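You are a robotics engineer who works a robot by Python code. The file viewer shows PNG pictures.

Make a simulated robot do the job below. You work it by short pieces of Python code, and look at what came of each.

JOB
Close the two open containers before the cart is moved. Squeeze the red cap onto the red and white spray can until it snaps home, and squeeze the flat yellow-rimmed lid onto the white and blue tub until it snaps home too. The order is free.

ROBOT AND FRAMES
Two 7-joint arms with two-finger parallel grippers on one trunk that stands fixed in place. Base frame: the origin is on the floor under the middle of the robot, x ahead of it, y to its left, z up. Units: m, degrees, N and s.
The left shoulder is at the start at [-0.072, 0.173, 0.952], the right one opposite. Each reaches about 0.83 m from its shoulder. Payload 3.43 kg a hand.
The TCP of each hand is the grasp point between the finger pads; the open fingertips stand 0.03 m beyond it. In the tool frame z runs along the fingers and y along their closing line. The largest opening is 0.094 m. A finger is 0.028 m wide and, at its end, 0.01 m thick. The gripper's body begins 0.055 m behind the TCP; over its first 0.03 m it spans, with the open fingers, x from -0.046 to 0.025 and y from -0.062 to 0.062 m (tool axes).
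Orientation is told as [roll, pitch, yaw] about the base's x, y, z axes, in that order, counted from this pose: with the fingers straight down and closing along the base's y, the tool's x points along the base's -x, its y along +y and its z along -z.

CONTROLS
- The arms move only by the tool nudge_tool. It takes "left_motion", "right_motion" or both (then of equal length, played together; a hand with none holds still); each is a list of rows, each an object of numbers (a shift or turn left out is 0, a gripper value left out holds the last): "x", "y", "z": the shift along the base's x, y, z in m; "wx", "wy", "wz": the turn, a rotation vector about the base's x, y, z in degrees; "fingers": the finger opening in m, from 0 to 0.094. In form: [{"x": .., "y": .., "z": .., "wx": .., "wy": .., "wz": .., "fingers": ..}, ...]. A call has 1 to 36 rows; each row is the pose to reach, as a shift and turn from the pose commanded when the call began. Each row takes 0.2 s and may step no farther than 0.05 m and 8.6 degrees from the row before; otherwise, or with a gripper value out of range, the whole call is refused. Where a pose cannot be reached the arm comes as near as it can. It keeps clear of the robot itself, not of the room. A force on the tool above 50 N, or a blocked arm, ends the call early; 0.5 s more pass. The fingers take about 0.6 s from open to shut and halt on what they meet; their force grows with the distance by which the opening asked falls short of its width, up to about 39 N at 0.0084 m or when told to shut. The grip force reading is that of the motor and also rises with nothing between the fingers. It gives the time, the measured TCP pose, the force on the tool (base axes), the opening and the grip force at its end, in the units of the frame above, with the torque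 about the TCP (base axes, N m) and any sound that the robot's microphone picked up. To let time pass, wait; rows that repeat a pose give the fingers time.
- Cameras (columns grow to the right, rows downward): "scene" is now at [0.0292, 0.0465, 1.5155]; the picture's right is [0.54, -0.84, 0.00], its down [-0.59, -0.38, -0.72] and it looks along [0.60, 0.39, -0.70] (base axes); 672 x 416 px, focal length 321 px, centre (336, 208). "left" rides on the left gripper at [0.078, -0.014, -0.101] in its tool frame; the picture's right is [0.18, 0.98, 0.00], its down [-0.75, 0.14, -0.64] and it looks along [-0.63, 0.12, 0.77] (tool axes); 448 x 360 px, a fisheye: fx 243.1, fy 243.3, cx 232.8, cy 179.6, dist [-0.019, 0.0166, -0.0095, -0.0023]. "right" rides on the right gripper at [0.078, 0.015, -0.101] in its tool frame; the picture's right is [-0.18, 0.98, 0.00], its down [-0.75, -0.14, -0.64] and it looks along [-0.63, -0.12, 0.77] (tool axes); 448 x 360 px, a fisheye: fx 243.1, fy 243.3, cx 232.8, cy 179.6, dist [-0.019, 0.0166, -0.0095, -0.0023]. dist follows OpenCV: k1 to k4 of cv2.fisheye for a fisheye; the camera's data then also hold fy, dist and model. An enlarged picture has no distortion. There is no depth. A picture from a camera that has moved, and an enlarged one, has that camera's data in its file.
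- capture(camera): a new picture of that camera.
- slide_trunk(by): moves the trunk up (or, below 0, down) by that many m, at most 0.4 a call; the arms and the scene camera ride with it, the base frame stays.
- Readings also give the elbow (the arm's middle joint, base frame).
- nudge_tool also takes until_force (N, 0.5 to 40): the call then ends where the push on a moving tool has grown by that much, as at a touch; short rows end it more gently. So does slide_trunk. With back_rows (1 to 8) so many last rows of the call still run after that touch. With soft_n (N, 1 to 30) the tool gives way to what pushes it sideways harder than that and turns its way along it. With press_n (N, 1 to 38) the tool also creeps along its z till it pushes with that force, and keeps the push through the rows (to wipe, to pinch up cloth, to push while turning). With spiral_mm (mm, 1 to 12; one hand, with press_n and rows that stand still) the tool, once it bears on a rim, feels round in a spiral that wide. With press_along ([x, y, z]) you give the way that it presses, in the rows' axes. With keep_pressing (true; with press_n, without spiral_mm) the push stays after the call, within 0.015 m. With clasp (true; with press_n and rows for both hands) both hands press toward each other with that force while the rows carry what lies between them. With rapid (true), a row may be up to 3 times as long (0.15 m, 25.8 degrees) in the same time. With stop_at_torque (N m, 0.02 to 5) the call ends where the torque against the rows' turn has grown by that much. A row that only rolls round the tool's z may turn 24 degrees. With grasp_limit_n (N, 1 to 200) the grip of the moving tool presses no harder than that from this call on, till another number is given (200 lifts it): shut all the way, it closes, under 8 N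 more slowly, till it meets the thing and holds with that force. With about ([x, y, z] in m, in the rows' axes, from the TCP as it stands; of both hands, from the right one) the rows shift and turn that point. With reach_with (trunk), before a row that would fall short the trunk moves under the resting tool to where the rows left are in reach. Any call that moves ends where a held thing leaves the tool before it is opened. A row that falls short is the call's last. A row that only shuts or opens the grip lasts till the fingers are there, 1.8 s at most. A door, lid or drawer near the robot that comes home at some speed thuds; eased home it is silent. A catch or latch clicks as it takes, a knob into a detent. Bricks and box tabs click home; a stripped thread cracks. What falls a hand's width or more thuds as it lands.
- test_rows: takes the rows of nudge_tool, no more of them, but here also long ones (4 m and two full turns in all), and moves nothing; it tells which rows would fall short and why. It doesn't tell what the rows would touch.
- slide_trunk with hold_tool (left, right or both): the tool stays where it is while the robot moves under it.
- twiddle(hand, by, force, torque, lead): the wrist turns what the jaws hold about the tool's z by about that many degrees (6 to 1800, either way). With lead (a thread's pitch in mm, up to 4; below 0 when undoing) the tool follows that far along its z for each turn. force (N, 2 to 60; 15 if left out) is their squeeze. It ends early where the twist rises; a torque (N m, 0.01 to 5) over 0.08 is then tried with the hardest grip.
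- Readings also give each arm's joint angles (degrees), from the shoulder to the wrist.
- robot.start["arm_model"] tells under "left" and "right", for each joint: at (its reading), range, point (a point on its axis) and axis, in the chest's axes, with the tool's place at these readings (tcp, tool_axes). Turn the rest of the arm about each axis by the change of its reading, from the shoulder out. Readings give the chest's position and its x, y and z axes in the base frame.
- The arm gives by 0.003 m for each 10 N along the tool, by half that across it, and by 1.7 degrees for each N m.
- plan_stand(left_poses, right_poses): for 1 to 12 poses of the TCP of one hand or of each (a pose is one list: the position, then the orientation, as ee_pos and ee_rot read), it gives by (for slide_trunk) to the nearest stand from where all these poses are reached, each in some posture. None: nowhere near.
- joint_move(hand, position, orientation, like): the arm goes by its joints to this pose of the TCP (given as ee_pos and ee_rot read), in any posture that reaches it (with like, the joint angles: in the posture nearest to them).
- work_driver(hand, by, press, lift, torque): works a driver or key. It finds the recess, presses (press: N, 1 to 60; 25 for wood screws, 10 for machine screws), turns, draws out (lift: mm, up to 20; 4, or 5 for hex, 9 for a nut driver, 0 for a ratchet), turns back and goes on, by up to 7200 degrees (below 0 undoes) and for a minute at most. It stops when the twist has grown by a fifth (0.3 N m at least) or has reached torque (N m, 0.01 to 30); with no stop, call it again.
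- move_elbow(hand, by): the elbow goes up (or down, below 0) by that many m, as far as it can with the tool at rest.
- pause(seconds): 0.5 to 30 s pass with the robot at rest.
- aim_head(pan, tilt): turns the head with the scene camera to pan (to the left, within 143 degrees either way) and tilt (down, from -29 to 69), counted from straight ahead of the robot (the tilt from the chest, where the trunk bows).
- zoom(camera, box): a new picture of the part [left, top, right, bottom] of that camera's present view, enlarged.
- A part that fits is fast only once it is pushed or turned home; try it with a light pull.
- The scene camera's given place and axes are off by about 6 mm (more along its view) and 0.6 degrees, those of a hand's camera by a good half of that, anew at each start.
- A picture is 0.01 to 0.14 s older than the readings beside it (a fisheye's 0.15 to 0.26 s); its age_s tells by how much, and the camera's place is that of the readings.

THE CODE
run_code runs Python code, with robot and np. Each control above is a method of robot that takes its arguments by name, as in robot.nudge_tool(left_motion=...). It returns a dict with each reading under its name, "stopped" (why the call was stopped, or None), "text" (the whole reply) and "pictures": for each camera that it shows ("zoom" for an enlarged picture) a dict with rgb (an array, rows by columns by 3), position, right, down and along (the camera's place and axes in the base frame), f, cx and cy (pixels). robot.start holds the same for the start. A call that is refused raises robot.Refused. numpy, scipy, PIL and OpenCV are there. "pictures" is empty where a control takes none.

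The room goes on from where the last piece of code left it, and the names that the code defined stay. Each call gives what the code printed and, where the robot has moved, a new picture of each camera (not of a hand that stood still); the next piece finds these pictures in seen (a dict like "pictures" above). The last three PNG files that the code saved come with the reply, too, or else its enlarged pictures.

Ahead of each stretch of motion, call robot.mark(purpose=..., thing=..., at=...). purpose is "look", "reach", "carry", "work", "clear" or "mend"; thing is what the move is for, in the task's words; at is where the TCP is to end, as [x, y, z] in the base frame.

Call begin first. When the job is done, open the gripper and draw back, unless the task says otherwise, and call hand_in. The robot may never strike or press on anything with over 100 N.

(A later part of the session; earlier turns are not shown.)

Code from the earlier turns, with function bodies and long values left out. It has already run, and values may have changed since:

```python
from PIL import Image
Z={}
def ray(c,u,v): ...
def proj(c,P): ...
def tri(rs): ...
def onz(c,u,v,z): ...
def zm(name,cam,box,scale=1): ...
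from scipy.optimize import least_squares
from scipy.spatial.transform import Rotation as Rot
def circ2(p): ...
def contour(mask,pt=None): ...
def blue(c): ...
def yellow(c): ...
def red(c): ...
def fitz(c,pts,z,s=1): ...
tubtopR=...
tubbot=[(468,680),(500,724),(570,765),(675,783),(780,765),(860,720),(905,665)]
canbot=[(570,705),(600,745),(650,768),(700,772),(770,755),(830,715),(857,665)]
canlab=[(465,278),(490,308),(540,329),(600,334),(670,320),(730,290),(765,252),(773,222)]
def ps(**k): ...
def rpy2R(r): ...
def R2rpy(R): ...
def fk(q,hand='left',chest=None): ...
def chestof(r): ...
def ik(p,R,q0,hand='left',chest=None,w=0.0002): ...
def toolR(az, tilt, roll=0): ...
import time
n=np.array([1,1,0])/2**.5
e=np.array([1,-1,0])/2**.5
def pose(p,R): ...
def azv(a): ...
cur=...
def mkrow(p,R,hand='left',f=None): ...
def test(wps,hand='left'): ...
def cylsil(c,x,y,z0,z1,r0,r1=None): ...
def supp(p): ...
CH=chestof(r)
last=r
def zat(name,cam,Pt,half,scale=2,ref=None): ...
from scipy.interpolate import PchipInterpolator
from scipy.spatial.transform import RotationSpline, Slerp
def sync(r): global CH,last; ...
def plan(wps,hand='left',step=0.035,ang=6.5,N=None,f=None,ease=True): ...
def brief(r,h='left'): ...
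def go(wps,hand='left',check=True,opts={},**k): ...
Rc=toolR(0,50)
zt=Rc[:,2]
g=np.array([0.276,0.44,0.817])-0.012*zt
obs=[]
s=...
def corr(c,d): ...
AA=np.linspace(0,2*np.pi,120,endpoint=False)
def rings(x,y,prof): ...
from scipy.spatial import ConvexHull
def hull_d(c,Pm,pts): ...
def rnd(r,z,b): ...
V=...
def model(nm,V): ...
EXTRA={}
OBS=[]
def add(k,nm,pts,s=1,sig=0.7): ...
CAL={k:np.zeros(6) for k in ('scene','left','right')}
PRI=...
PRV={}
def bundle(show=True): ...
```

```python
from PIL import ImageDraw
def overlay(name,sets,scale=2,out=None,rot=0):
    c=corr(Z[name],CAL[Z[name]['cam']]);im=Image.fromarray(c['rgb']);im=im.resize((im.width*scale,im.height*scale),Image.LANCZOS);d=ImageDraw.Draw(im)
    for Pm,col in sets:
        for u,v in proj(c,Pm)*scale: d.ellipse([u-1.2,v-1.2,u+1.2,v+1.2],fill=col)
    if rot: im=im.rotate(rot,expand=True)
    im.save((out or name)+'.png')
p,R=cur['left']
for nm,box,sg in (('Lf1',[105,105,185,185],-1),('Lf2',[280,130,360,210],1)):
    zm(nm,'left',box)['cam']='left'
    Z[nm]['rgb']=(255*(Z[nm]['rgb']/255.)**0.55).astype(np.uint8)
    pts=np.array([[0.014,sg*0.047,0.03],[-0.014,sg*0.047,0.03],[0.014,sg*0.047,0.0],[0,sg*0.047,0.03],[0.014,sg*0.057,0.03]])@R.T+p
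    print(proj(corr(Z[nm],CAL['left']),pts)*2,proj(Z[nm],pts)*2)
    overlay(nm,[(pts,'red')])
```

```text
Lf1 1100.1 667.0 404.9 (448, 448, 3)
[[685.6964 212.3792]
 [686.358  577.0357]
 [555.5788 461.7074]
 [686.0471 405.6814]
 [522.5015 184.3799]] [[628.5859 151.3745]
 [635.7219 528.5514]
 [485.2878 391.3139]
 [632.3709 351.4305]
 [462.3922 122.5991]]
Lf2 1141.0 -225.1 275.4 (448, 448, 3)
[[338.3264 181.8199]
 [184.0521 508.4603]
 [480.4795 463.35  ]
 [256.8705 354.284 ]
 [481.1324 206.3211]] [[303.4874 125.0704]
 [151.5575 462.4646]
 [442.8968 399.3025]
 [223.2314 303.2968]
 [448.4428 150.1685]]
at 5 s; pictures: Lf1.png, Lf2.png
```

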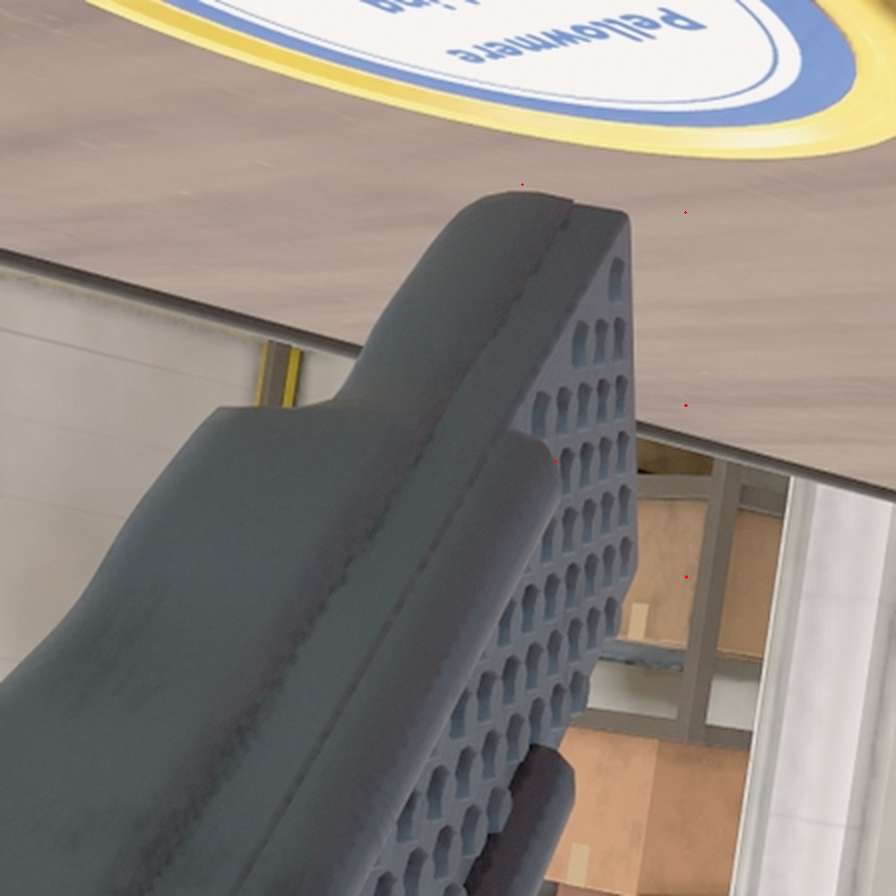

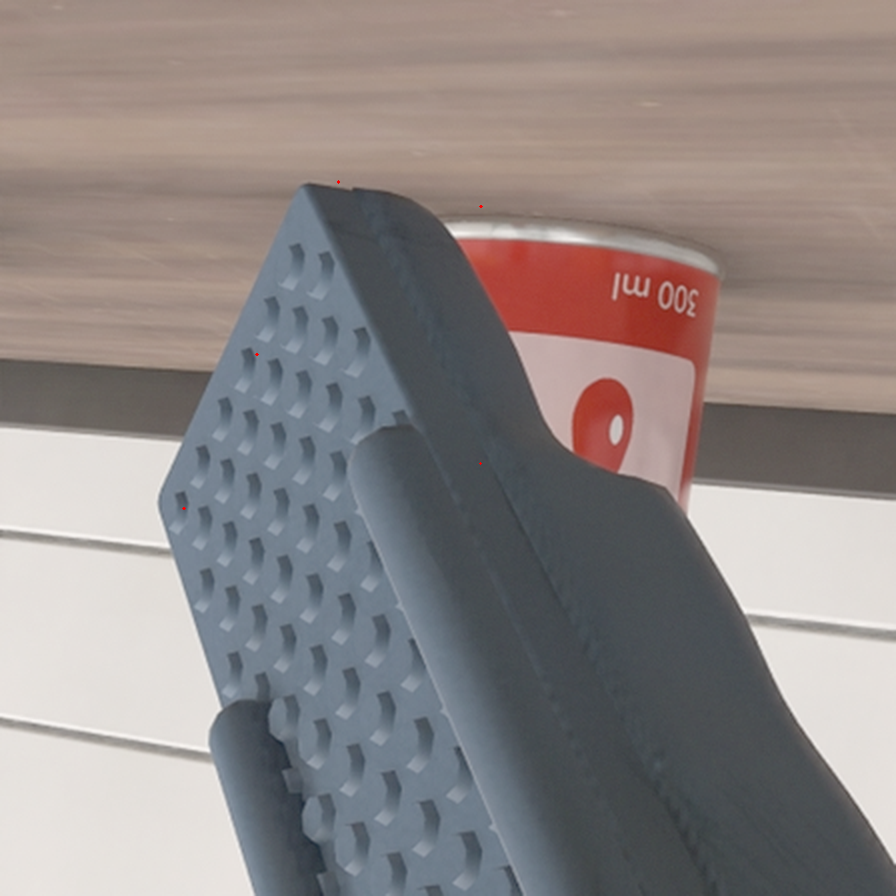

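```python
p,R=cur['left']
FT=[('Lf1',np.array([[0.014,-0.047,0.03],[-0.014,-0.047,0.03]])@R.T+p,np.array([[630,210],[638,575]])/2),
    ('Lf2',np.array([[0.014,0.047,0.03],[-0.014,0.047,0.03]])@R.T+p,np.array([[303,181],[157,505]])/2)]
PRV['ft']=lambda v,cal:np.concatenate([(proj(corr(Z[k],cal['left']),Pm)-uv).ravel()/2.0 for k,Pm,uv in FT])
bundle(False)
g=np.array([V['cx'],V['cy'],V['zt']+0.028])-0.018*zt
print(g)
assert abs(V['zt']-0.795)<0.004 and abs(V['cy']-0.437)<0.004
robot.mark(purpose='reach',thing='red cap',at=g.tolist())
rows=plan([(g,Rc)],step=0.016)
rows+=[dict(rows[-1],fingers=0.055)]*3
r=robot.nudge_tool(left_motion=rows);sync(r);brief(r)
```

```text
{'zt': (0.7947, 0.0002), 'cx': (0.27, 0.0003), 'cy': (0.4379, 0.0002), 'ch': (0.0455, 0.0002), 'cr': (0.0323, 0.0001), 'cb': (0.0055, 0.0005), 'lx': (0.3699, 0.0004), 'ly': (0.3394, 0.0002), 'lh': (0.0093, 0.0002), 'lr': (0.0578, 0.0001), 'br': (0.0483, 0.0001), 'bh': (0.0075, 0.0001), 'tx': (0.6042, 0.0007), 'ty': (0.5089, 0.0003), 'th': (0.1073, 0.0003), 'tr': (0.0549, 0.0002), 'tb': (0.0482, 0.0003), 'kx': (0.5244, 0.0008), 'ky': (0.6598, 0.0007), 'kh': (0.1269, 0.0006), 'kr': (0.0327, 0.0001)}
{'scene': array([-0.0064,  0.0063,  0.0164, -0.0005, -0.0042, -0.0043]), 'left': array([ 0.0001, -0.0038, -0.0012, -0.004 , -0.0012, -0.0019]), 'right': array([ 0.0053,  0.001 , -0.0024, -0.0025, -0.006 , -0.0024])}
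[0.2563 0.4379 0.8343]
t 7.7 stopped None | ee_pos=[0.255, 0.4389, 0.8333] ee_rot=[-0.2, -50.0, -0.2] ft_force=[0.4, -0.5, 1.2] torque=[0.03, 0.0, -0.01] finger_gap=0.0645 grasp_force=38.2 joint angles=[19.5, 36.6, -53.4, 134.3, 115.5, 70.5, -167.3] elbow=[0.1762, 0.3488, 1.2405]
    ["left joints allow a turn about the tool's z of: [30.0, -350.0]"]
at 8 s; pictures: scene, left
```

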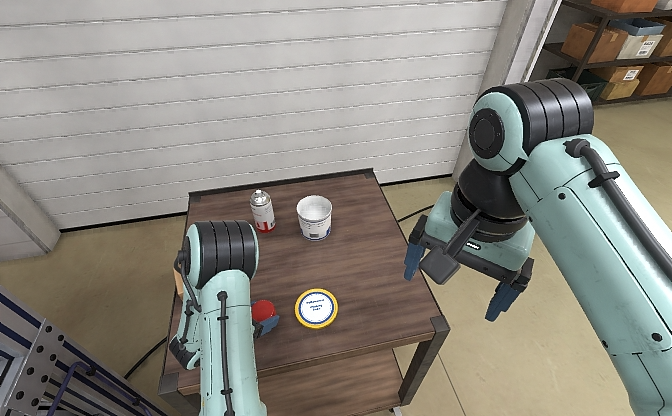

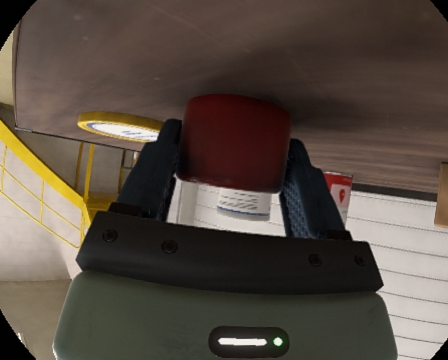

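```python
zm('L2cap','left',[165,82,305,205],2)['cam']='left'
pG,RG=[a.copy() for a in cur['left']]
capT=RG.T@(np.array([V['cx'],pG[1],V['zt']])-pG);print('cap bottom centre in tool',capT)
cs=corr(Z['can2'],CAL['scene'])
for z in (0.955,0.96,0.965):print(onz(cs,630/2,203/2,z))
def yawR(a): return Rot.from_euler('z',a,degrees=True).as_matrix()
Rk=yawR(41)@RG
pk=np.array([V['kx'],V['ky'],0.975])-Rk@capT
robot.mark(purpose='carry',thing='red cap',at=(pk-[0,0,0.052]).tolist())
r=go([(pG+[0.015,0.012,0.05],yawR(3)@RG),([0.40,0.55,0.99],yawR(27)@RG),(pk-0.05*azv(41)+[0,0,0.002],yawR(38)@RG),(pk,Rk)],step=0.03)
```

```text
L2cap 710.1 216.3 341.7 (448, 448, 3)
cap bottom centre in tool [0.0199 0.0002 0.0363]
[0.5239 0.6586 0.955 ]
[0.5201 0.654  0.96  ]
[0.5163 0.6493 0.965 ]
t 11.4 stopped None | ee_pos=[0.5127, 0.65, 1.0124] ee_rot=[0.4, -50.0, 40.5] ft_force=[0.2, 0.0, -0.2] torque=[-0.02, 0.01, 0.0] finger_gap=0.0645 grasp_force=38.0 joint angles=[7.5, 47.6, -64.0, 62.1, 68.3, 27.5, -42.7] elbow=[0.2281, 0.3049, 1.2081]
    ["left joints allow a turn about the tool's z of: [210.0, -210.0]"]
at 11 s; pictures: scene, left, L2cap.png
```

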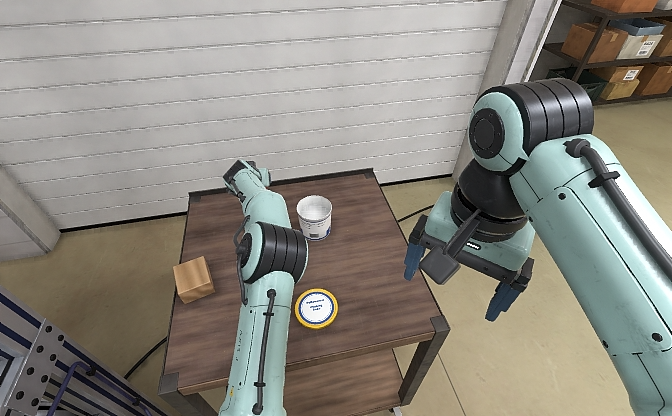

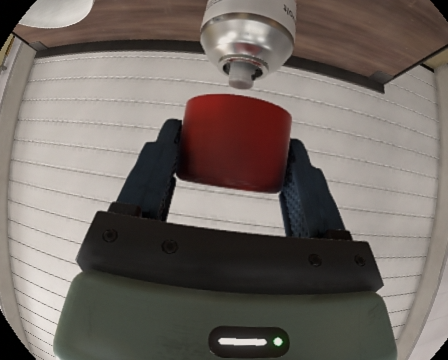

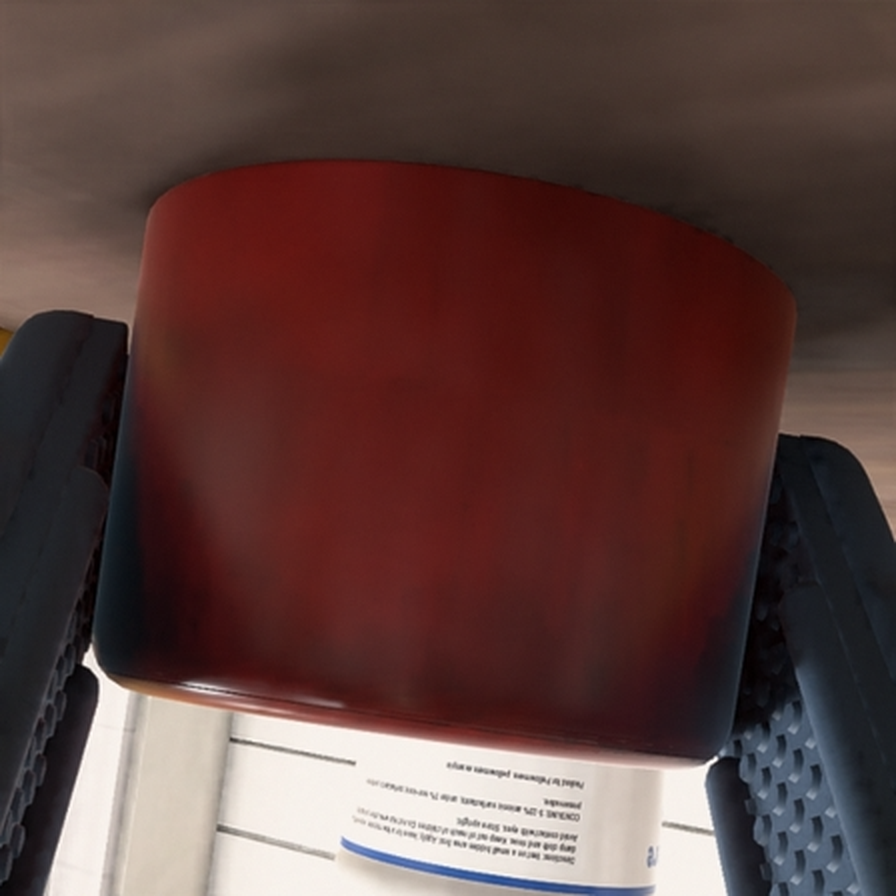

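```python
zm('L3cap','left',[165,82,305,205],2)['cam']='left'
zm('L3can','left',[192,0,304,105],2)['cam']='left'
zm('L3tub','left',[10,0,105,50],2)['cam']='left'
p,R=cur['left']
def capmodel(p,R):
    M=rings(V['cx'],pG[1],[(V['cr'],V['zt'])]+rnd(V['cr'],V['zt']+V['ch'],V['cb'])[::3])
    return (M-pG)@RG@R.T+p
overlay('L3cap',[(capmodel(p,R),'lime')])
overlay('L3can',[(model('canlab',V),'lime'),(rings(V['kx'],V['ky'],[(0.007,0.954)]),'blue')])
print(p+R@capT)
```

```text
L3cap 710.1 216.3 341.7 (448, 448, 3)
L3can 699.3 164.9 670.1 (448, 448, 3)
L3tub 301.7 646.8 646.8 (448, 448, 3)
[0.5239 0.6601 0.9738]
at 11 s; pictures: L3tub.png, L3cap.png, L3can.png
```

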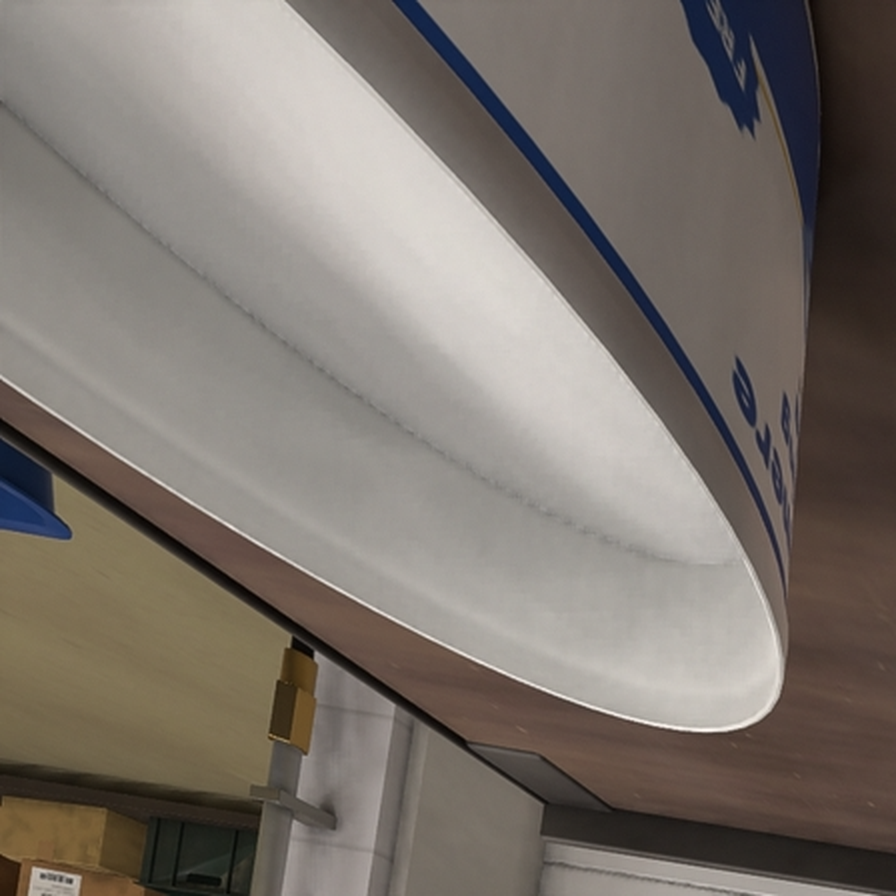

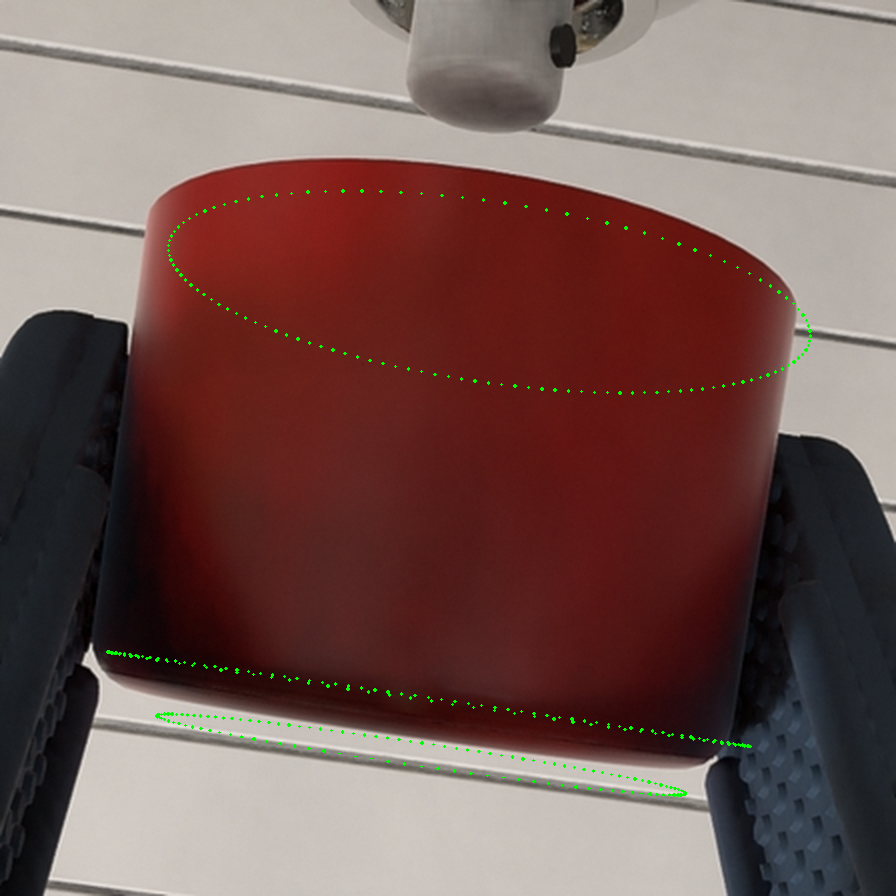

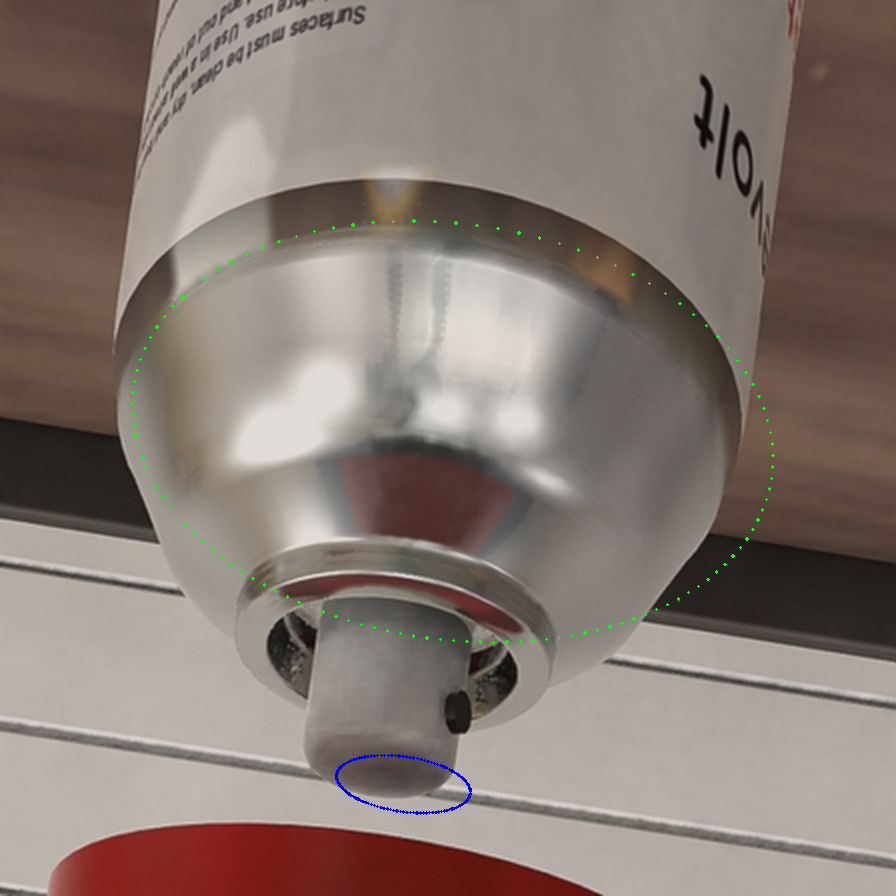

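```python
print('cam in tool L3',R.T@(Z['L3cap']['position']-p),R.T@Z['L3cap']['along'])
print('cam in tool L2',RG.T@(Z['L2cap']['position']-pG),RG.T@Z['L2cap']['along'])
R1_=rpy2R([-0.2,-50.1,0.3]);print('cam in tool L1',R1_.T@(Z['L1cap']['position']-[0.2349,0.4401,0.8805]),R1_.T@Z['L1cap']['along'])
print(proj(corr(Z['L3cap'],CAL['left']),np.array([[0.014,-0.03225,0.03],[0.014,0.03225,0.03]])@R.T+p)*2, 'seen (128,323),(779,434)')
print(proj(Z['L3cap'],np.array([[0.014,-0.03225,0.03],[0.014,0.03225,0.03]])@R.T+p)*2)
for k,Pm,uv in FT: print((proj(corr(Z[k],CAL['left']),Pm)-uv))
cap3=[(148,215),(165,193),(210,172),(270,161),(350,158),(450,165),(550,181),(650,207),(730,240),(780,277),(796,305),(787,380),(765,530),(745,660),(140,280),(120,440),(103,580),(710,762),(620,762),(500,751),(350,731),(220,711),(125,690)]
can3=[(116,345),(135,295),(175,243),(230,208),(300,186),(400,178),(500,192),(590,227),(660,273),(715,337),(740,400)]
can3s=[(159,10),(143,130),(126,255),(799,20),(779,175),(757,330)]
for cal in (CAL['left'],np.zeros(6)):
    c1=corr(Z['L3cap'],cal);c2=corr(Z['L3can'],cal)
    s1=least_squares(lambda v:hull_d(c1,rings(v[0],v[1],[(V['cr'],v[2])]+rnd(V['cr'],v[2]+v[3],V['cb'])),np.array(cap3)/2),[0.524,0.66,0.974,0.0455],x_scale=0.01)
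    s2=least_squares(lambda v:np.r_[hull_d(c2,rings(v[0],v[1],[(V['kr'],v[2])]),np.array(can3)/2),hull_d(c2,rings(v[0],v[1],[(V['kr'],v[2]),(V['kr'],0.8)]),np.array(can3s)/2)],[0.524,0.66,0.92],x_scale=0.01)
    print('cap',s1.x,np.std(s1.fun),'can',s2.x,np.std(s2.fun),'diff',s2.x-s1.x[:3])
```

```text
cam in tool L3 [ 0.0786 -0.0161 -0.1006] [-0.6301  0.1173  0.7676]
cam in tool L2 [ 0.0776 -0.0165 -0.1026] [-0.6307  0.1192  0.7668]
cam in tool L1 [ 0.0772 -0.0144 -0.1007] [-0.6304  0.1181  0.7671]
[[154.1058 338.1306]
 [778.125  444.5882]] seen (128,323),(779,434)
[[150.642  302.7667]
 [779.2948 410.975 ]]
[[ 3.1936 -1.1996]
 [ 2.3702 -0.1099]]
[[-1.3338 -0.951 ]
 [-3.9562  1.3092]]
cap [0.5248 0.6582 0.9716 0.0455] 0.8113834814669372 can [0.5282 0.6593 0.9167] 0.7108554392466676 diff [ 0.0034  0.0011 -0.0549]
cap [0.5251 0.6594 0.9749 0.0455] 0.8065146877433849 can [0.5281 0.6603 0.9201] 0.7088593917719271 diff [ 0.003   0.001  -0.0548]
at 11 s; pictures: none, as the robot has not moved
```

```python
add('L3can','canlab',can3,2,1);add('L3can','canside',can3s,2,1)
add('L3tub','tubtop',[(290,0),(400,114),(520,247),(640,396),(720,508),(770,610),(783,680),(760,720),(710,733),(620,719),(500,673),(350,598),(180,496),(20,393)],2,1.5)
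add('Lf2','canside',[(717,300),(704,400),(692,495)],2,1)
add('Lf2','canbot',[(450,222),(500,217),(560,221),(630,232),(690,250),(715,263)],2,2)
add('L2cap','cap2',cap3,2,1)
V['cy2']=V['cy'];EXTRA['cap2']=lambda V:rings(V['cx'],V['cy2'],[(V['cr'],V['zt'])]+rnd(V['cr'],V['zt']+V['ch'],V['cb']))
def vid(k): return (Z[k]['cam'],)+tuple(np.round(Z[k]['position'],3))
VP={};FS={k:0. for k in CAL}
def cam2(k,cal=None,vp=None,fs=None):
    cal=cal or CAL;vp=vp or VP;fs=fs or FS
    c=corr(Z[k],cal[Z[k]['cam']]+vp.get(vid(k),0));c['f']=c['f']*(1+fs[Z[k]['cam']]);return c
def bundle2(show=True):
    for k,*_ in OBS: VP.setdefault(vid(k),np.zeros(6))
    ks=list(V);cams=list(CAL);vs=list(VP);a=len(ks);b=a+18;c_=b+6*len(vs)
    def un(x): return dict(zip(ks,x[:a])),dict(zip(cams,x[a:b].reshape(-1,6))),dict(zip(vs,x[b:c_].reshape(-1,6))),dict(zip(cams,x[c_:]))
    x0=np.r_[[V[k] for k in ks],np.concatenate([CAL[c] for c in cams]),np.concatenate([VP[v] for v in vs]),[FS[c] for c in cams]]
    sv=np.array([.001]*3+[.002]*3)
    def f(x):
        v,cal,vp,fs=un(x);C={k:cam2(k,cal,vp,fs) for k in {o[0] for o in OBS}|{o[0] for o in FT}}
        o=[hull_d(C[k],model(nm,v),pts)/sig/2 for k,nm,pts,sig in OBS]
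        o+=[(proj(C[k],Pm)-uv).ravel()/3.0 for k,Pm,uv in FT]
        return np.concatenate(o+[cal[c]/PRI[c] for c in cams]+[vp[q]/sv for q in vs]+[x[c_:]/0.007,(x[:a]-x0[:a])/0.05])
    s=least_squares(f,x0,x_scale=0.003,loss='soft_l1',f_scale=1.5,max_nfev=15)
    v,cal,vp,fs=un(s.x);V.update(v);CAL.update(cal);VP.update(vp);FS.update(fs)
    sd=np.sqrt(np.diag(np.linalg.inv(s.jac.T@s.jac)))
    print({k:(round(float(V[k]),4),round(float(sd[i]),4)) for i,k in enumerate(ks)});print(CAL,FS);print(VP.values())
    if show: print([(k,nm,round(float(np.sqrt(np.mean(hull_d(cam2(k),model(nm,V),pts)**2))),1)) for k,nm,pts,sig in OBS])
t0=time.time();bundle2();print(time.time()-t0)
c1=cam2('L3cap')
s1=least_squares(lambda v:hull_d(c1,rings(v[0],v[1],[(V['cr'],v[2])]+rnd(V['cr'],v[2]+v[3],V['cb'])),np.array(cap3)/2),[0.524,0.66,0.974,0.0455],x_scale=0.01)
dk=np.array([V['kx'],V['ky'],V['zt']+V['kh']])-s1.x[:3];print(s1.x,dk,dk@azv(41),dk@azv(131))
```

```text
{'zt': (0.7941, 0.0004), 'cx': (0.2714, 0.0008), 'cy': (0.4381, 0.0003), 'ch': (0.0457, 0.0003), 'cr': (0.0324, 0.0001), 'cb': (0.0055, 0.0007), 'lx': (0.3714, 0.0011), 'ly': (0.339, 0.0004), 'lh': (0.009, 0.0004), 'lr': (0.058, 0.0002), 'br': (0.0484, 0.0002), 'bh': (0.0074, 0.0002), 'tx': (0.6065, 0.0016), 'ty': (0.5083, 0.0009), 'th': (0.1075, 0.0006), 'tr': (0.0551, 0.0003), 'tb': (0.0486, 0.0006), 'kx': (0.5273, 0.0015), 'ky': (0.6592, 0.0013), 'kh': (0.1262, 0.0008), 'kr': (0.0324, 0.0002), 'cy2': (0.4374, 0.0013)}
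{'scene': array([-0.0087,  0.0027,  0.0117, -0.0034,  0.0004, -0.0034]), 'left': array([ 0.0004, -0.003 ,  0.0007, -0.0028, -0.0025, -0.0004]), 'right': array([ 0.0009,  0.0008,  0.0008, -0.0021, -0.0006,  0.0014])} {'scene': np.float64(0.004157297738548435), 'left': np.float64(-0.004177237019690111), 'right': np.float64(0.0006613102771194449)}
dict_values([array([-0.    ,  0.0001,  0.0002, -0.0002,  0.0001, -0.0001]), array([ 0.0001,  0.0002, -0.    , -0.0005,  0.0006, -0.0009]), array([ 0.0002,  0.0002, -0.0005, -0.0001,  0.0014,  0.0004]), array([-0.0001, -0.0001, -0.0002,  0.0001, -0.0001, -0.    ]), array([ 0.    , -0.0008, -0.0005,  0.0001, -0.0009,  0.0001]), array([-0.0001, -0.0001,  0.0005, -0.0001, -0.0015, -0.0003]), array([-0.0001,  0.0016, -0.0003, -0.0001,  0.    ,  0.    ]), array([ 0.    , -0.001 ,  0.001 ,  0.0003, -0.    ,  0.0007])])
[('cap_lid', 'cap', 0.7), ('L0', 'cap', 0.5), ('R0', 'cap', 0.4), ('cap2', 'cap', 0.5), ('L1cap', 'cap', 0.8), ('lid', 'blue', 0.5), ('lid', 'lid', 0.6), ('L0', 'blue', 0.4), ('L0', 'lid', 0.9), ('R0', 'blue', 0.3), ('R0', 'lid', 0.3), ('lid2', 'blue', 0.3), ('lid2', 'lid', 0.4), ('L1lid', 'blue', 0.7), ('L1lid', 'lid', 0.7), ('tub', 'tubtop', 1.4), ('tub2', 'tubtop', 1.0), ('R1', 'tubtop', 0.7), ('R2', 'tubtop', 1.0), ('tub', 'tubbot', 1.2), ('tub2', 'tubbot', 1.2), ('L1tub', 'tubbot', 0.7), ('L1tub', 'tubrim', 0.9), ('can', 'canbot', 0.9), ('can', 'canlab', 0.4), ('can2', 'canlab', 0.5), ('can2', 'canside', 1.2), ('can', 'canside', 0.8), ('R2', 'canlab', 0.8), ('R2', 'canside', 3.1), ('L3can', 'canlab', 0.9), ('L3can', 'canside', 0.3), ('L3tub', 'tubtop', 0.6), ('Lf2', 'canside', 0.7), ('Lf2', 'canbot', 2.4), ('L2cap', 'cap2', 1.0)]
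8.688623666763306
[0.5255 0.6595 0.9737 0.0456] [ 0.0018 -0.0003 -0.0535] 0.001110467155635596 -0.0014276148001069666
at 11 s; pictures: none, as the robot has not moved
```

```python
def rel(rows,hand='left',**k):
    r=robot.nudge_tool(**{hand+'_motion':[{a:float(b) for a,b in w.items()} for w in rows]},**k);sync(r);brief(r,hand);return r
# level: remove the 0.5 deg roll picked up on the way is left to the controller
r=rel([dict(x=0.002,y=-0.0001,z=z) for z in (-0.007,-0.02,-0.032,-0.038)])
zm('L4','left',[165,55,310,205],2)['cam']='left'
```

```text
t 12.8 stopped None | ee_pos=[0.5157, 0.6495, 0.9752] ee_rot=[0.4, -50.0, 40.4] ft_force=[-0.2, 0.2, 0.2] torque=[-0.02, 0.0, -0.04] finger_gap=0.0645 grasp_force=37.7 joint angles=[9.5, 50.1, -60.7, 63.4, 74.4, 24.0, -49.1] elbow=[0.2387, 0.3067, 1.1936]
    ["left joints allow a turn about the tool's z of: [220.0, -220.0]"]
L4 642.3 208.5 377.9 (448, 448, 3)
at 13 s; pictures: scene, left, L4.png
```

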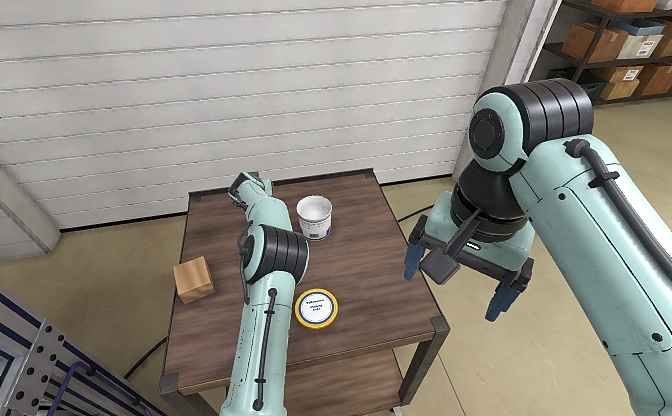

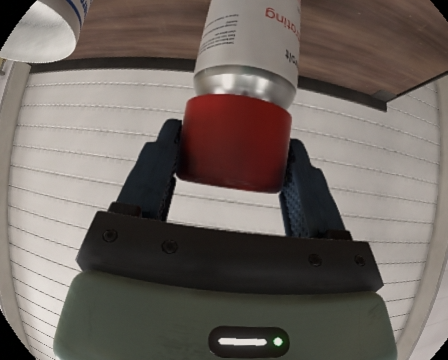

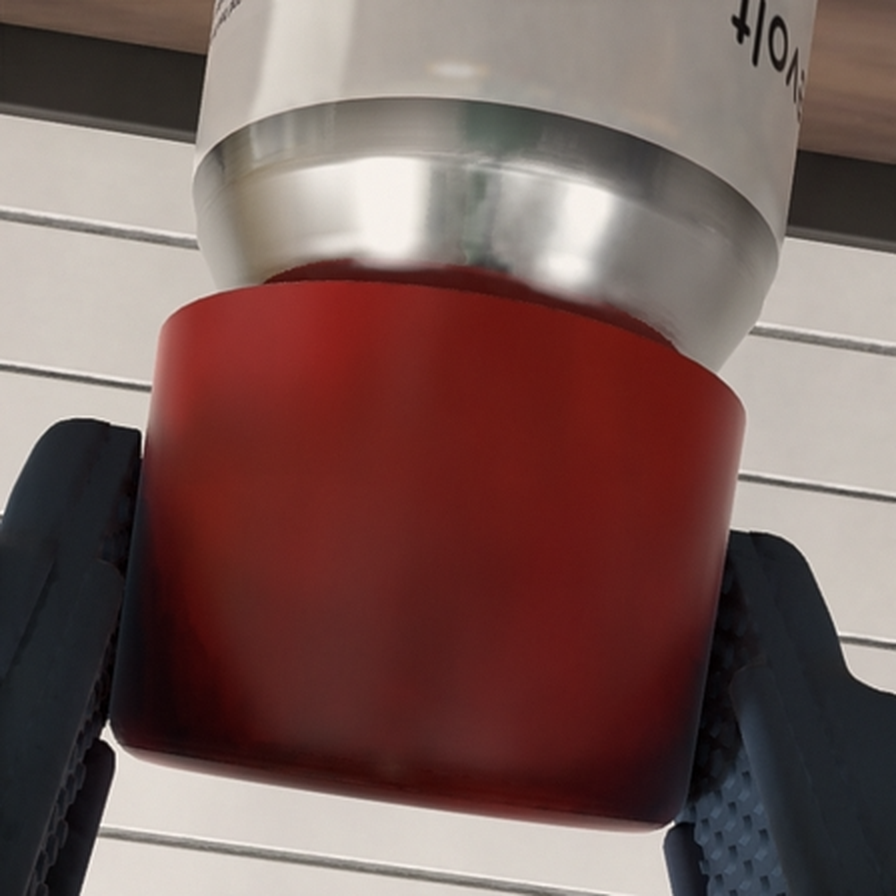

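```python
c4=cam2('L4')
cap4=[(162,325),(185,305),(230,289),(330,280),(430,285),(530,301),(620,326),(690,358),(730,388),(745,415),(737,480),(715,620),(700,720),(153,380),(135,520),(118,650),(660,828),(560,825),(400,806),(230,781),(135,757)]
can4=[(195,175),(215,146),(260,121),(330,102),(420,96),(520,104),(620,130),(700,165),(755,207),(778,245)]
can4s=[(214,10),(204,90),(197,150),(815,15),(799,120),(784,225)]
s1=least_squares(lambda v:hull_d(c4,rings(v[0],v[1],[(V['cr'],v[2])]+rnd(V['cr'],v[2]+v[3],V['cb'])),np.array(cap4)/2),[0.524,0.66,0.937,0.0455],x_scale=0.01)
s2=least_squares(lambda v:np.r_[hull_d(c4,rings(v[0],v[1],[(V['kr'],v[2])]),np.array(can4)/2),hull_d(c4,rings(v[0],v[1],[(V['kr'],v[2]),(V['kr'],0.8)]),np.array(can4s)/2)],[0.524,0.66,0.92],x_scale=0.01)
print('cap',s1.x,np.std(s1.fun),'can',s2.x,np.std(s2.fun),'diff',s2.x-s1.x[:3])
```

```text
cap [0.5282 0.6585 0.9354 0.0457] 0.5827217771227454 can [0.5265 0.6588 0.9193] 0.49294440048243665 diff [-0.0017  0.0003 -0.0161]
at 13 s; pictures: none, as the robot has not moved
```

```python
robot.mark(purpose='work',thing='red cap',at=[0.5145,0.65,0.96])
r=rel([dict(x=-0.0012,y=0.0005,z=z) for z in (-0.004,-0.007,-0.009,-0.011,-0.013,-0.015,-0.017,-0.019)],until_force=4)
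zm('L5','left',[165,55,310,205],2)['cam']='left'
```

```text
t 14.8 stopped stopped in row 7 (left hand): the force on the tool changed by as much as was asked; the commanded pose now lies on the row's line, as far along as the tool got | ee_pos=[0.513, 0.6505, 0.965] ee_rot=[0.3, -50.1, 40.5] ft_force=[0.7, 0.3, 0.2] torque=[-0.01, -0.04, 0.03] finger_gap=0.0645 grasp_force=37.6 joint angles=[10.4, 49.8, -58.4, 64.4, 75.8, 22.4, -51.9] elbow=[0.2366, 0.3129, 1.1906]
    ["left joints allow a turn about the tool's z of: [220.0, -220.0]", "stopped in row 7 (left hand): the force on the tool changed by as much as was asked; the commanded pose now lies on the row's line, as far along as the tool got"]
L5 642.3 208.5 377.9 (448, 448, 3)
at 15 s; pictures: scene, left, L5.png
```

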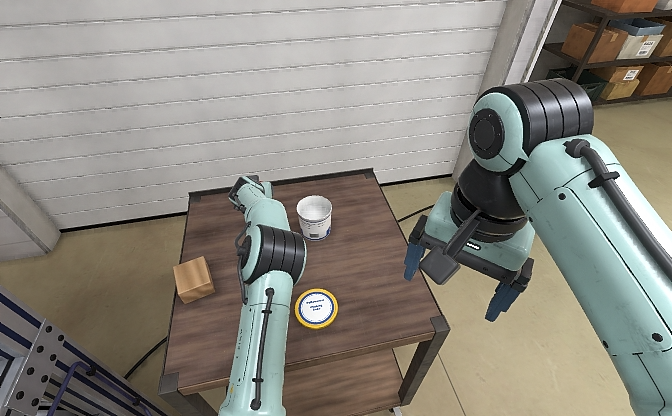

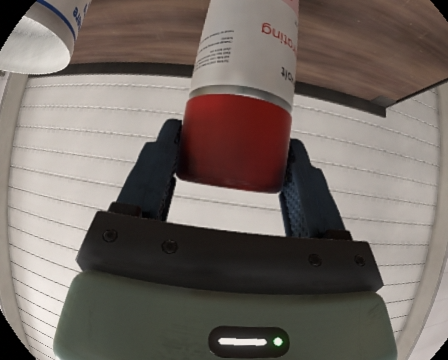

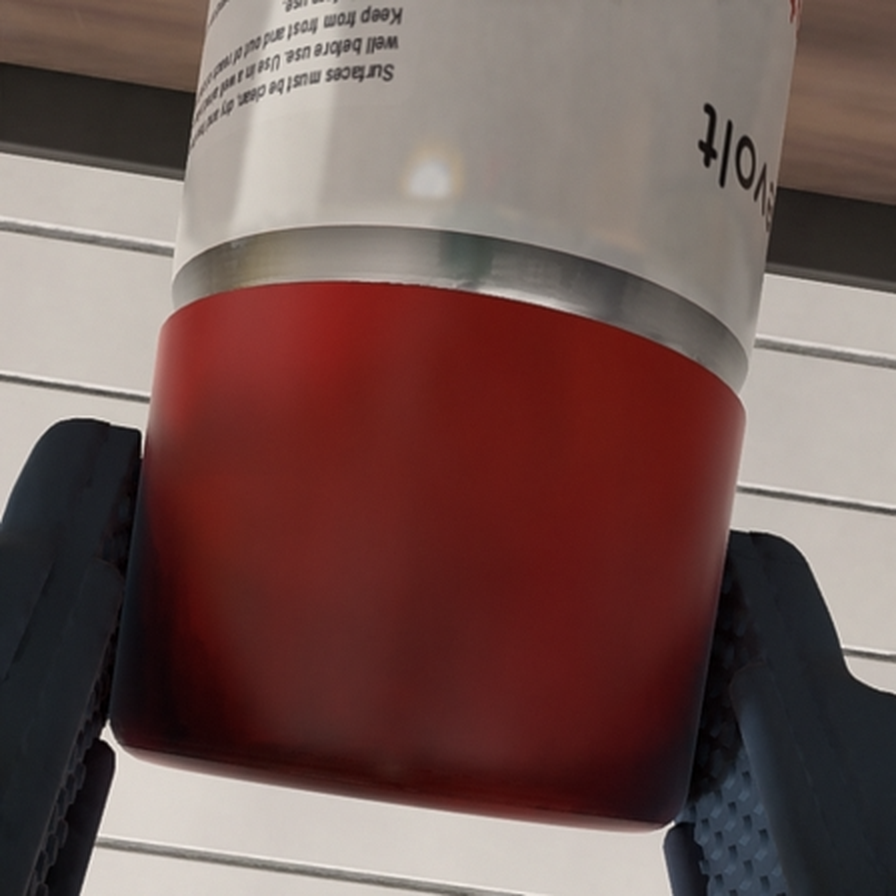

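```python
a=azv(41)
r=rel([dict(x=a[0]*0.3*d,y=a[1]*0.3*d,z=-d) for d in np.arange(1,11)*0.0012],until_force=28)
zm('L6','left',[165,55,310,205],2)['cam']='left'
```

```text
t 17.1 stopped None | ee_pos=[0.5139, 0.6492, 0.9646] ee_rot=[-0.1, -50.3, 40.8] ft_force=[-2.3, -4.1, 18.9] torque=[-0.39, 0.21, 0.03] finger_gap=0.0645 grasp_force=38.1 joint angles=[11.2, 50.2, -57.6, 63.8, 76.2, 22.2, -52.2] elbow=[0.2349, 0.3139, 1.1889]
    ["left joints allow a turn about the tool's z of: [220.0, -220.0]", 'heard: snap']
L6 642.3 208.5 377.9 (448, 448, 3)
at 17 s; pictures: scene, L6.png
```

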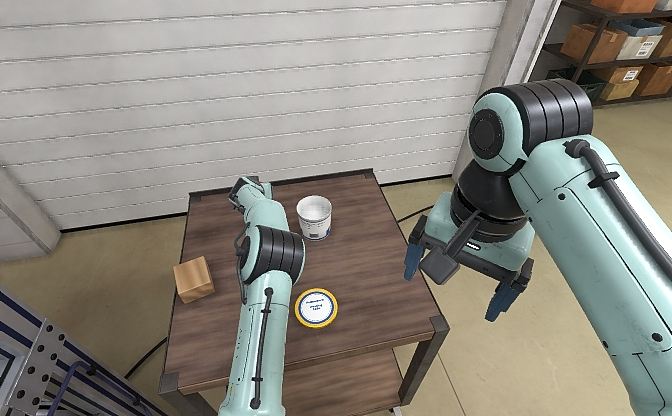

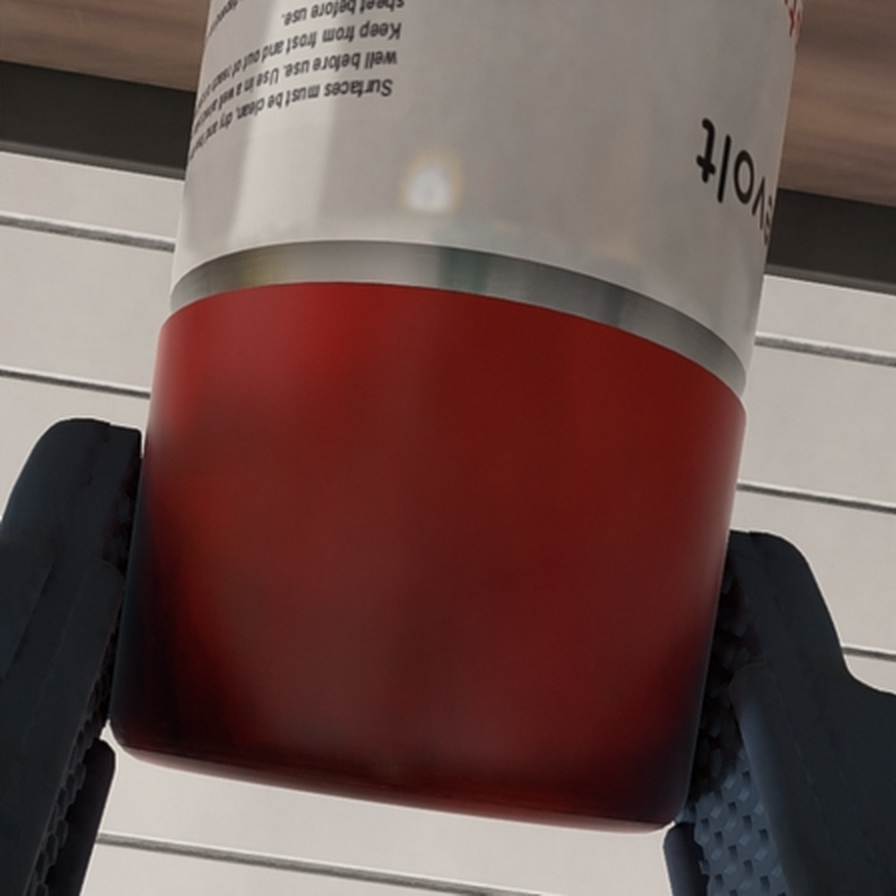

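```python
b=-a*0.0036
r=rel([dict(x=b[0]*.5,y=b[1]*.5,z=0.006),dict(x=b[0],y=b[1],z=0.0115),dict(x=b[0],y=b[1],z=0.0145),dict(x=b[0],y=b[1],z=0.0145),dict(x=b[0],y=b[1],z=0.0145)])
zm('L7','left',[165,55,310,205],2)['cam']='left'
```

```text
t 18.2 stopped None | ee_pos=[0.5129, 0.6492, 0.9653] ee_rot=[0.3, -49.9, 40.5] ft_force=[-0.1, 0.4, -2.5] torque=[-0.03, 0.03, -0.01] finger_gap=0.0645 grasp_force=37.9 joint angles=[10.4, 49.6, -58.2, 64.5, 75.0, 22.4, -51.4] elbow=[0.2352, 0.3135, 1.1937]
    ["left joints allow a turn about the tool's z of: [220.0, -220.0]"]
L7 642.3 208.5 377.9 (448, 448, 3)
at 18 s; pictures: scene, L7.png
```

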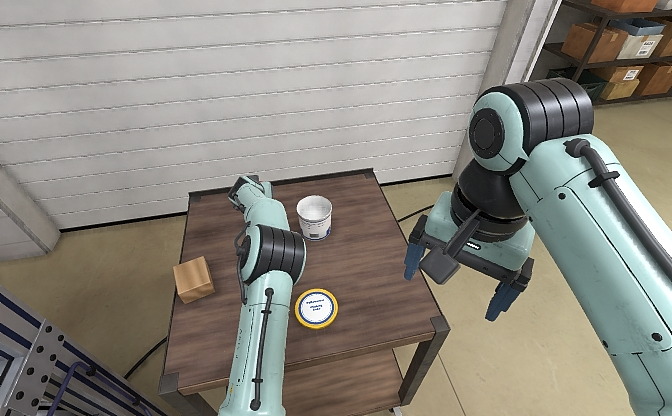

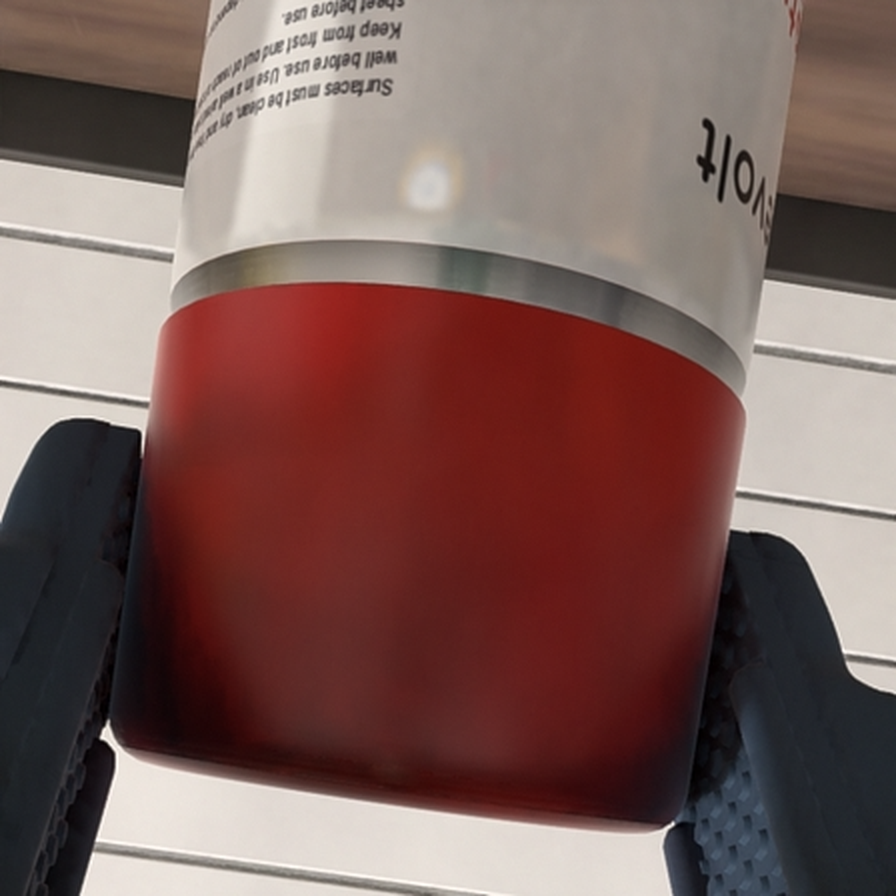

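```python
zT=V['zt']
E=[onz(cam2('edge'),u/2,v/2,zT) for u,v in [(122,659),(680,538),(1240,419)]]+[onz(cam2('edgeR'),u/2,v/2,zT) for u,v in [(229,696),(780,5)]]+[onz(cam2('edgeL'),u/2,v/2,zT) for u,v in [(220,752),(652,452)]]
for p_ in E: print(p_,p_@n,p_@e)
E0=np.mean([p_@n for p_ in E])
L0=np.array([V['lx'],V['ly'],zT]);T0=np.array([V['tx'],V['ty'],zT+V['th']]);print(L0@n,L0@e)
def pullposes(s,tilt=20,gap=0.05):
    L1=n*(E0+0.025)+e*s+[0,0,zT];d=L0-L1;az=np.degrees(np.arctan2(d[1],d[0]));u=azv(az);R=toolR(az,tilt)
    corner=R@np.array([0.014,0,0.03])
    off=u*(np.sqrt(V['lr']**2-(gap/2)**2)+0.005*np.tan(np.radians(tilt)))+[0,0,0.003]-corner
    return L1,az,u,R,L0+off,L1+off
p,R=cur['left']
for s in (0.025,0.06,0.10):
    L1,azp,u,Rp,pa,pb=pullposes(s)
    for az in (50,60,70):
      for azt in (25,45):
        Rq=toolR(az,90,90);pq=L1+[0,0,0.0045]-azv(az)*(0.058+0.03-0.009)
        w=[(p-0.06*azv(41)+[0,0,0.02],R),(pa+u*0.012+[0,0,0.04],Rp),(pa+u*0.012,Rp),(pb,Rp),(pb+u*0.005+[0,0,0.04],Rp),(pq+azv(az)*0.03+[0,0,0.09],toolR(az,55,45)),(pq-azv(az)*0.03+[0,0,0.04],toolR(az,80,80)),(pq-azv(az)*0.025,Rq),(pq,Rq),(pq+[0.01,0.01,0.1],Rq),(pq+[0.12,0.12,0.14],toolR((az+azt)/2,90,90)),(T0-azv(azt)*0.079+[0,0,0.04],toolR(azt,85,90)),(T0-azv(azt)*0.079+[0,0,0.018],toolR(azt,83,90))]
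        print(s,round(azp),az,azt,test(w))
```

```text
[0.0372 0.4905 0.7941] 0.3731518061184666 -0.32056075220283137
[0.2464 0.2835 0.7941] 0.37471019466982775 -0.026228367603494996
[0.4863 0.0441 0.7941] 0.3750454588766612 0.31262030957209064
[0.4862 0.0436 0.7941] 0.37466073094318947 0.31295426946902366
[0.2928 0.2364 0.7941] 0.3741582152960823 0.039870702850164065
[0.2233 0.3065 0.7941] 0.37462658089854195 -0.058883666925761434
[0.0371 0.4928 0.7941] 0.37467830839230987 -0.32219975451827165
0.5023575846945519 0.022884200137367198
0.025 46 50 25 left hand would fall short: row 6, 7, 8, 11 (row 6: joint 4 at its end (1 is at the shoulder); short by 0.046 m and 22.0 degrees; another posture of the arm reaches the last pose; with reach_with the robot looks for a place from which the rows are in reach)
0.025 46 50 45 left hand would fall short: row 6, 7, 8 (row 6: joint 4 at its end (1 is at the shoulder); short by 0.046 m and 22.0 degrees; another posture of the arm reaches the last pose; with reach_with the robot looks for a place from which the rows are in reach)
0.025 46 60 25 left hand would fall short: row 6 (row 6: the arm would meet the other arm; short by 0.024 m and 10.0 degrees; another posture of the arm reaches the last pose; with reach_with the robot looks for a place from which the rows are in reach)
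0.025 46 60 45 left hand would fall short: row 6 (row 6: the arm would meet the other arm; short by 0.024 m and 10.0 degrees; another posture of the arm reaches the last pose; with reach_with the robot looks for a place from which the rows are in reach)
0.025 46 70 25 left hand would fall short: row 6, 12, 13 (row 6: the arm would meet the other arm; short by 0.028 m and 12.0 degrees; another posture of the arm reaches the last pose; with reach_with the robot looks for a place from which the rows are in reach)
0.025 46 70 45 left hand would fall short: row 6 (row 6: the arm would meet the other arm; short by 0.028 m and 12.0 degrees; another posture of the arm reaches the last pose; with reach_with the robot looks for a place from which the rows are in reach)
0.06 65 50 25 left hand would fall short: row 6, 7 (row 6: the arm would meet the other arm; short by 0.038 m and 23.0 degrees; another posture of the arm reaches the last pose; with reach_with the robot looks for a place from which the rows are in reach)
0.06 65 50 45 left hand would fall short: row 6, 7 (row 6: the arm would meet the other arm; short by 0.038 m and 23.0 degrees; another posture of the arm reaches the last pose; with reach_with the robot looks for a place from which the rows are in reach)
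0.06 65 60 25 left hand would fall short: row 6, 12, 13 (row 6: the arm would meet the other arm; short by 0.029 m and 16.0 degrees; another posture of the arm reaches the last pose; with reach_with the robot looks for a place from which the rows are in reach)
0.06 65 60 45 left hand would fall short: row 6 (row 6: the arm would meet the other arm; short by 0.029 m and 16.0 degrees; another posture of the arm reaches the last pose; with reach_with the robot looks for a place from which the rows are in reach)
0.06 65 70 25 left hand would fall short: row 12, 13 (row 12: joint 5 at its end (1 is at the shoulder); short by 0.06 m and 7.0 degrees; another posture of the arm reaches the last pose; with reach_with the robot looks for a place from which the rows are in reach)
0.06 65 70 45 every row is in reach
0.1 82 50 25 left hand would fall short: row 6, 12, 13 (row 6: the arm would meet the other arm; short by 0.049 m and 36.0 degrees; another posture of the arm reaches the last pose; with reach_with the robot looks for a place from which the rows are in reach)
0.1 82 50 45 left hand would fall short: row 6 (row 6: the arm would meet the other arm; short by 0.049 m and 36.0 degrees; another posture of the arm reaches the last pose; with reach_with the robot looks for a place from which the rows are in reach)
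0.1 82 60 25 left hand would fall short: row 6, 7, 8, 9, 10, 11 (row 6: the arm would meet the other arm; short by 0.044 m and 29.0 degrees; another posture of the arm reaches the last pose; with reach_with the robot looks for a place from which the rows are in reach)
0.1 82 60 45 left hand would fall short: row 6, 7, 8, 9, 10, 11 (row 6: the arm would meet the other arm; short by 0.044 m and 29.0 degrees; another posture of the arm reaches the last pose; with reach_with the robot looks for a place from which the rows are in reach)
0.1 82 70 25 left hand would fall short: row 6, 12, 13 (row 6: the arm would meet the other arm; short by 0.041 m and 24.0 degrees; another posture of the arm reaches the last pose; with reach_with the robot looks for a place from which the rows are in reach)
0.1 82 70 45 left hand would fall short: row 6 (row 6: the arm would meet the other arm; short by 0.041 m and 24.0 degrees; another posture of the arm reaches the last pose; with reach_with the robot looks for a place from which the rows are in reach)
at 18 s; pictures: scene
```

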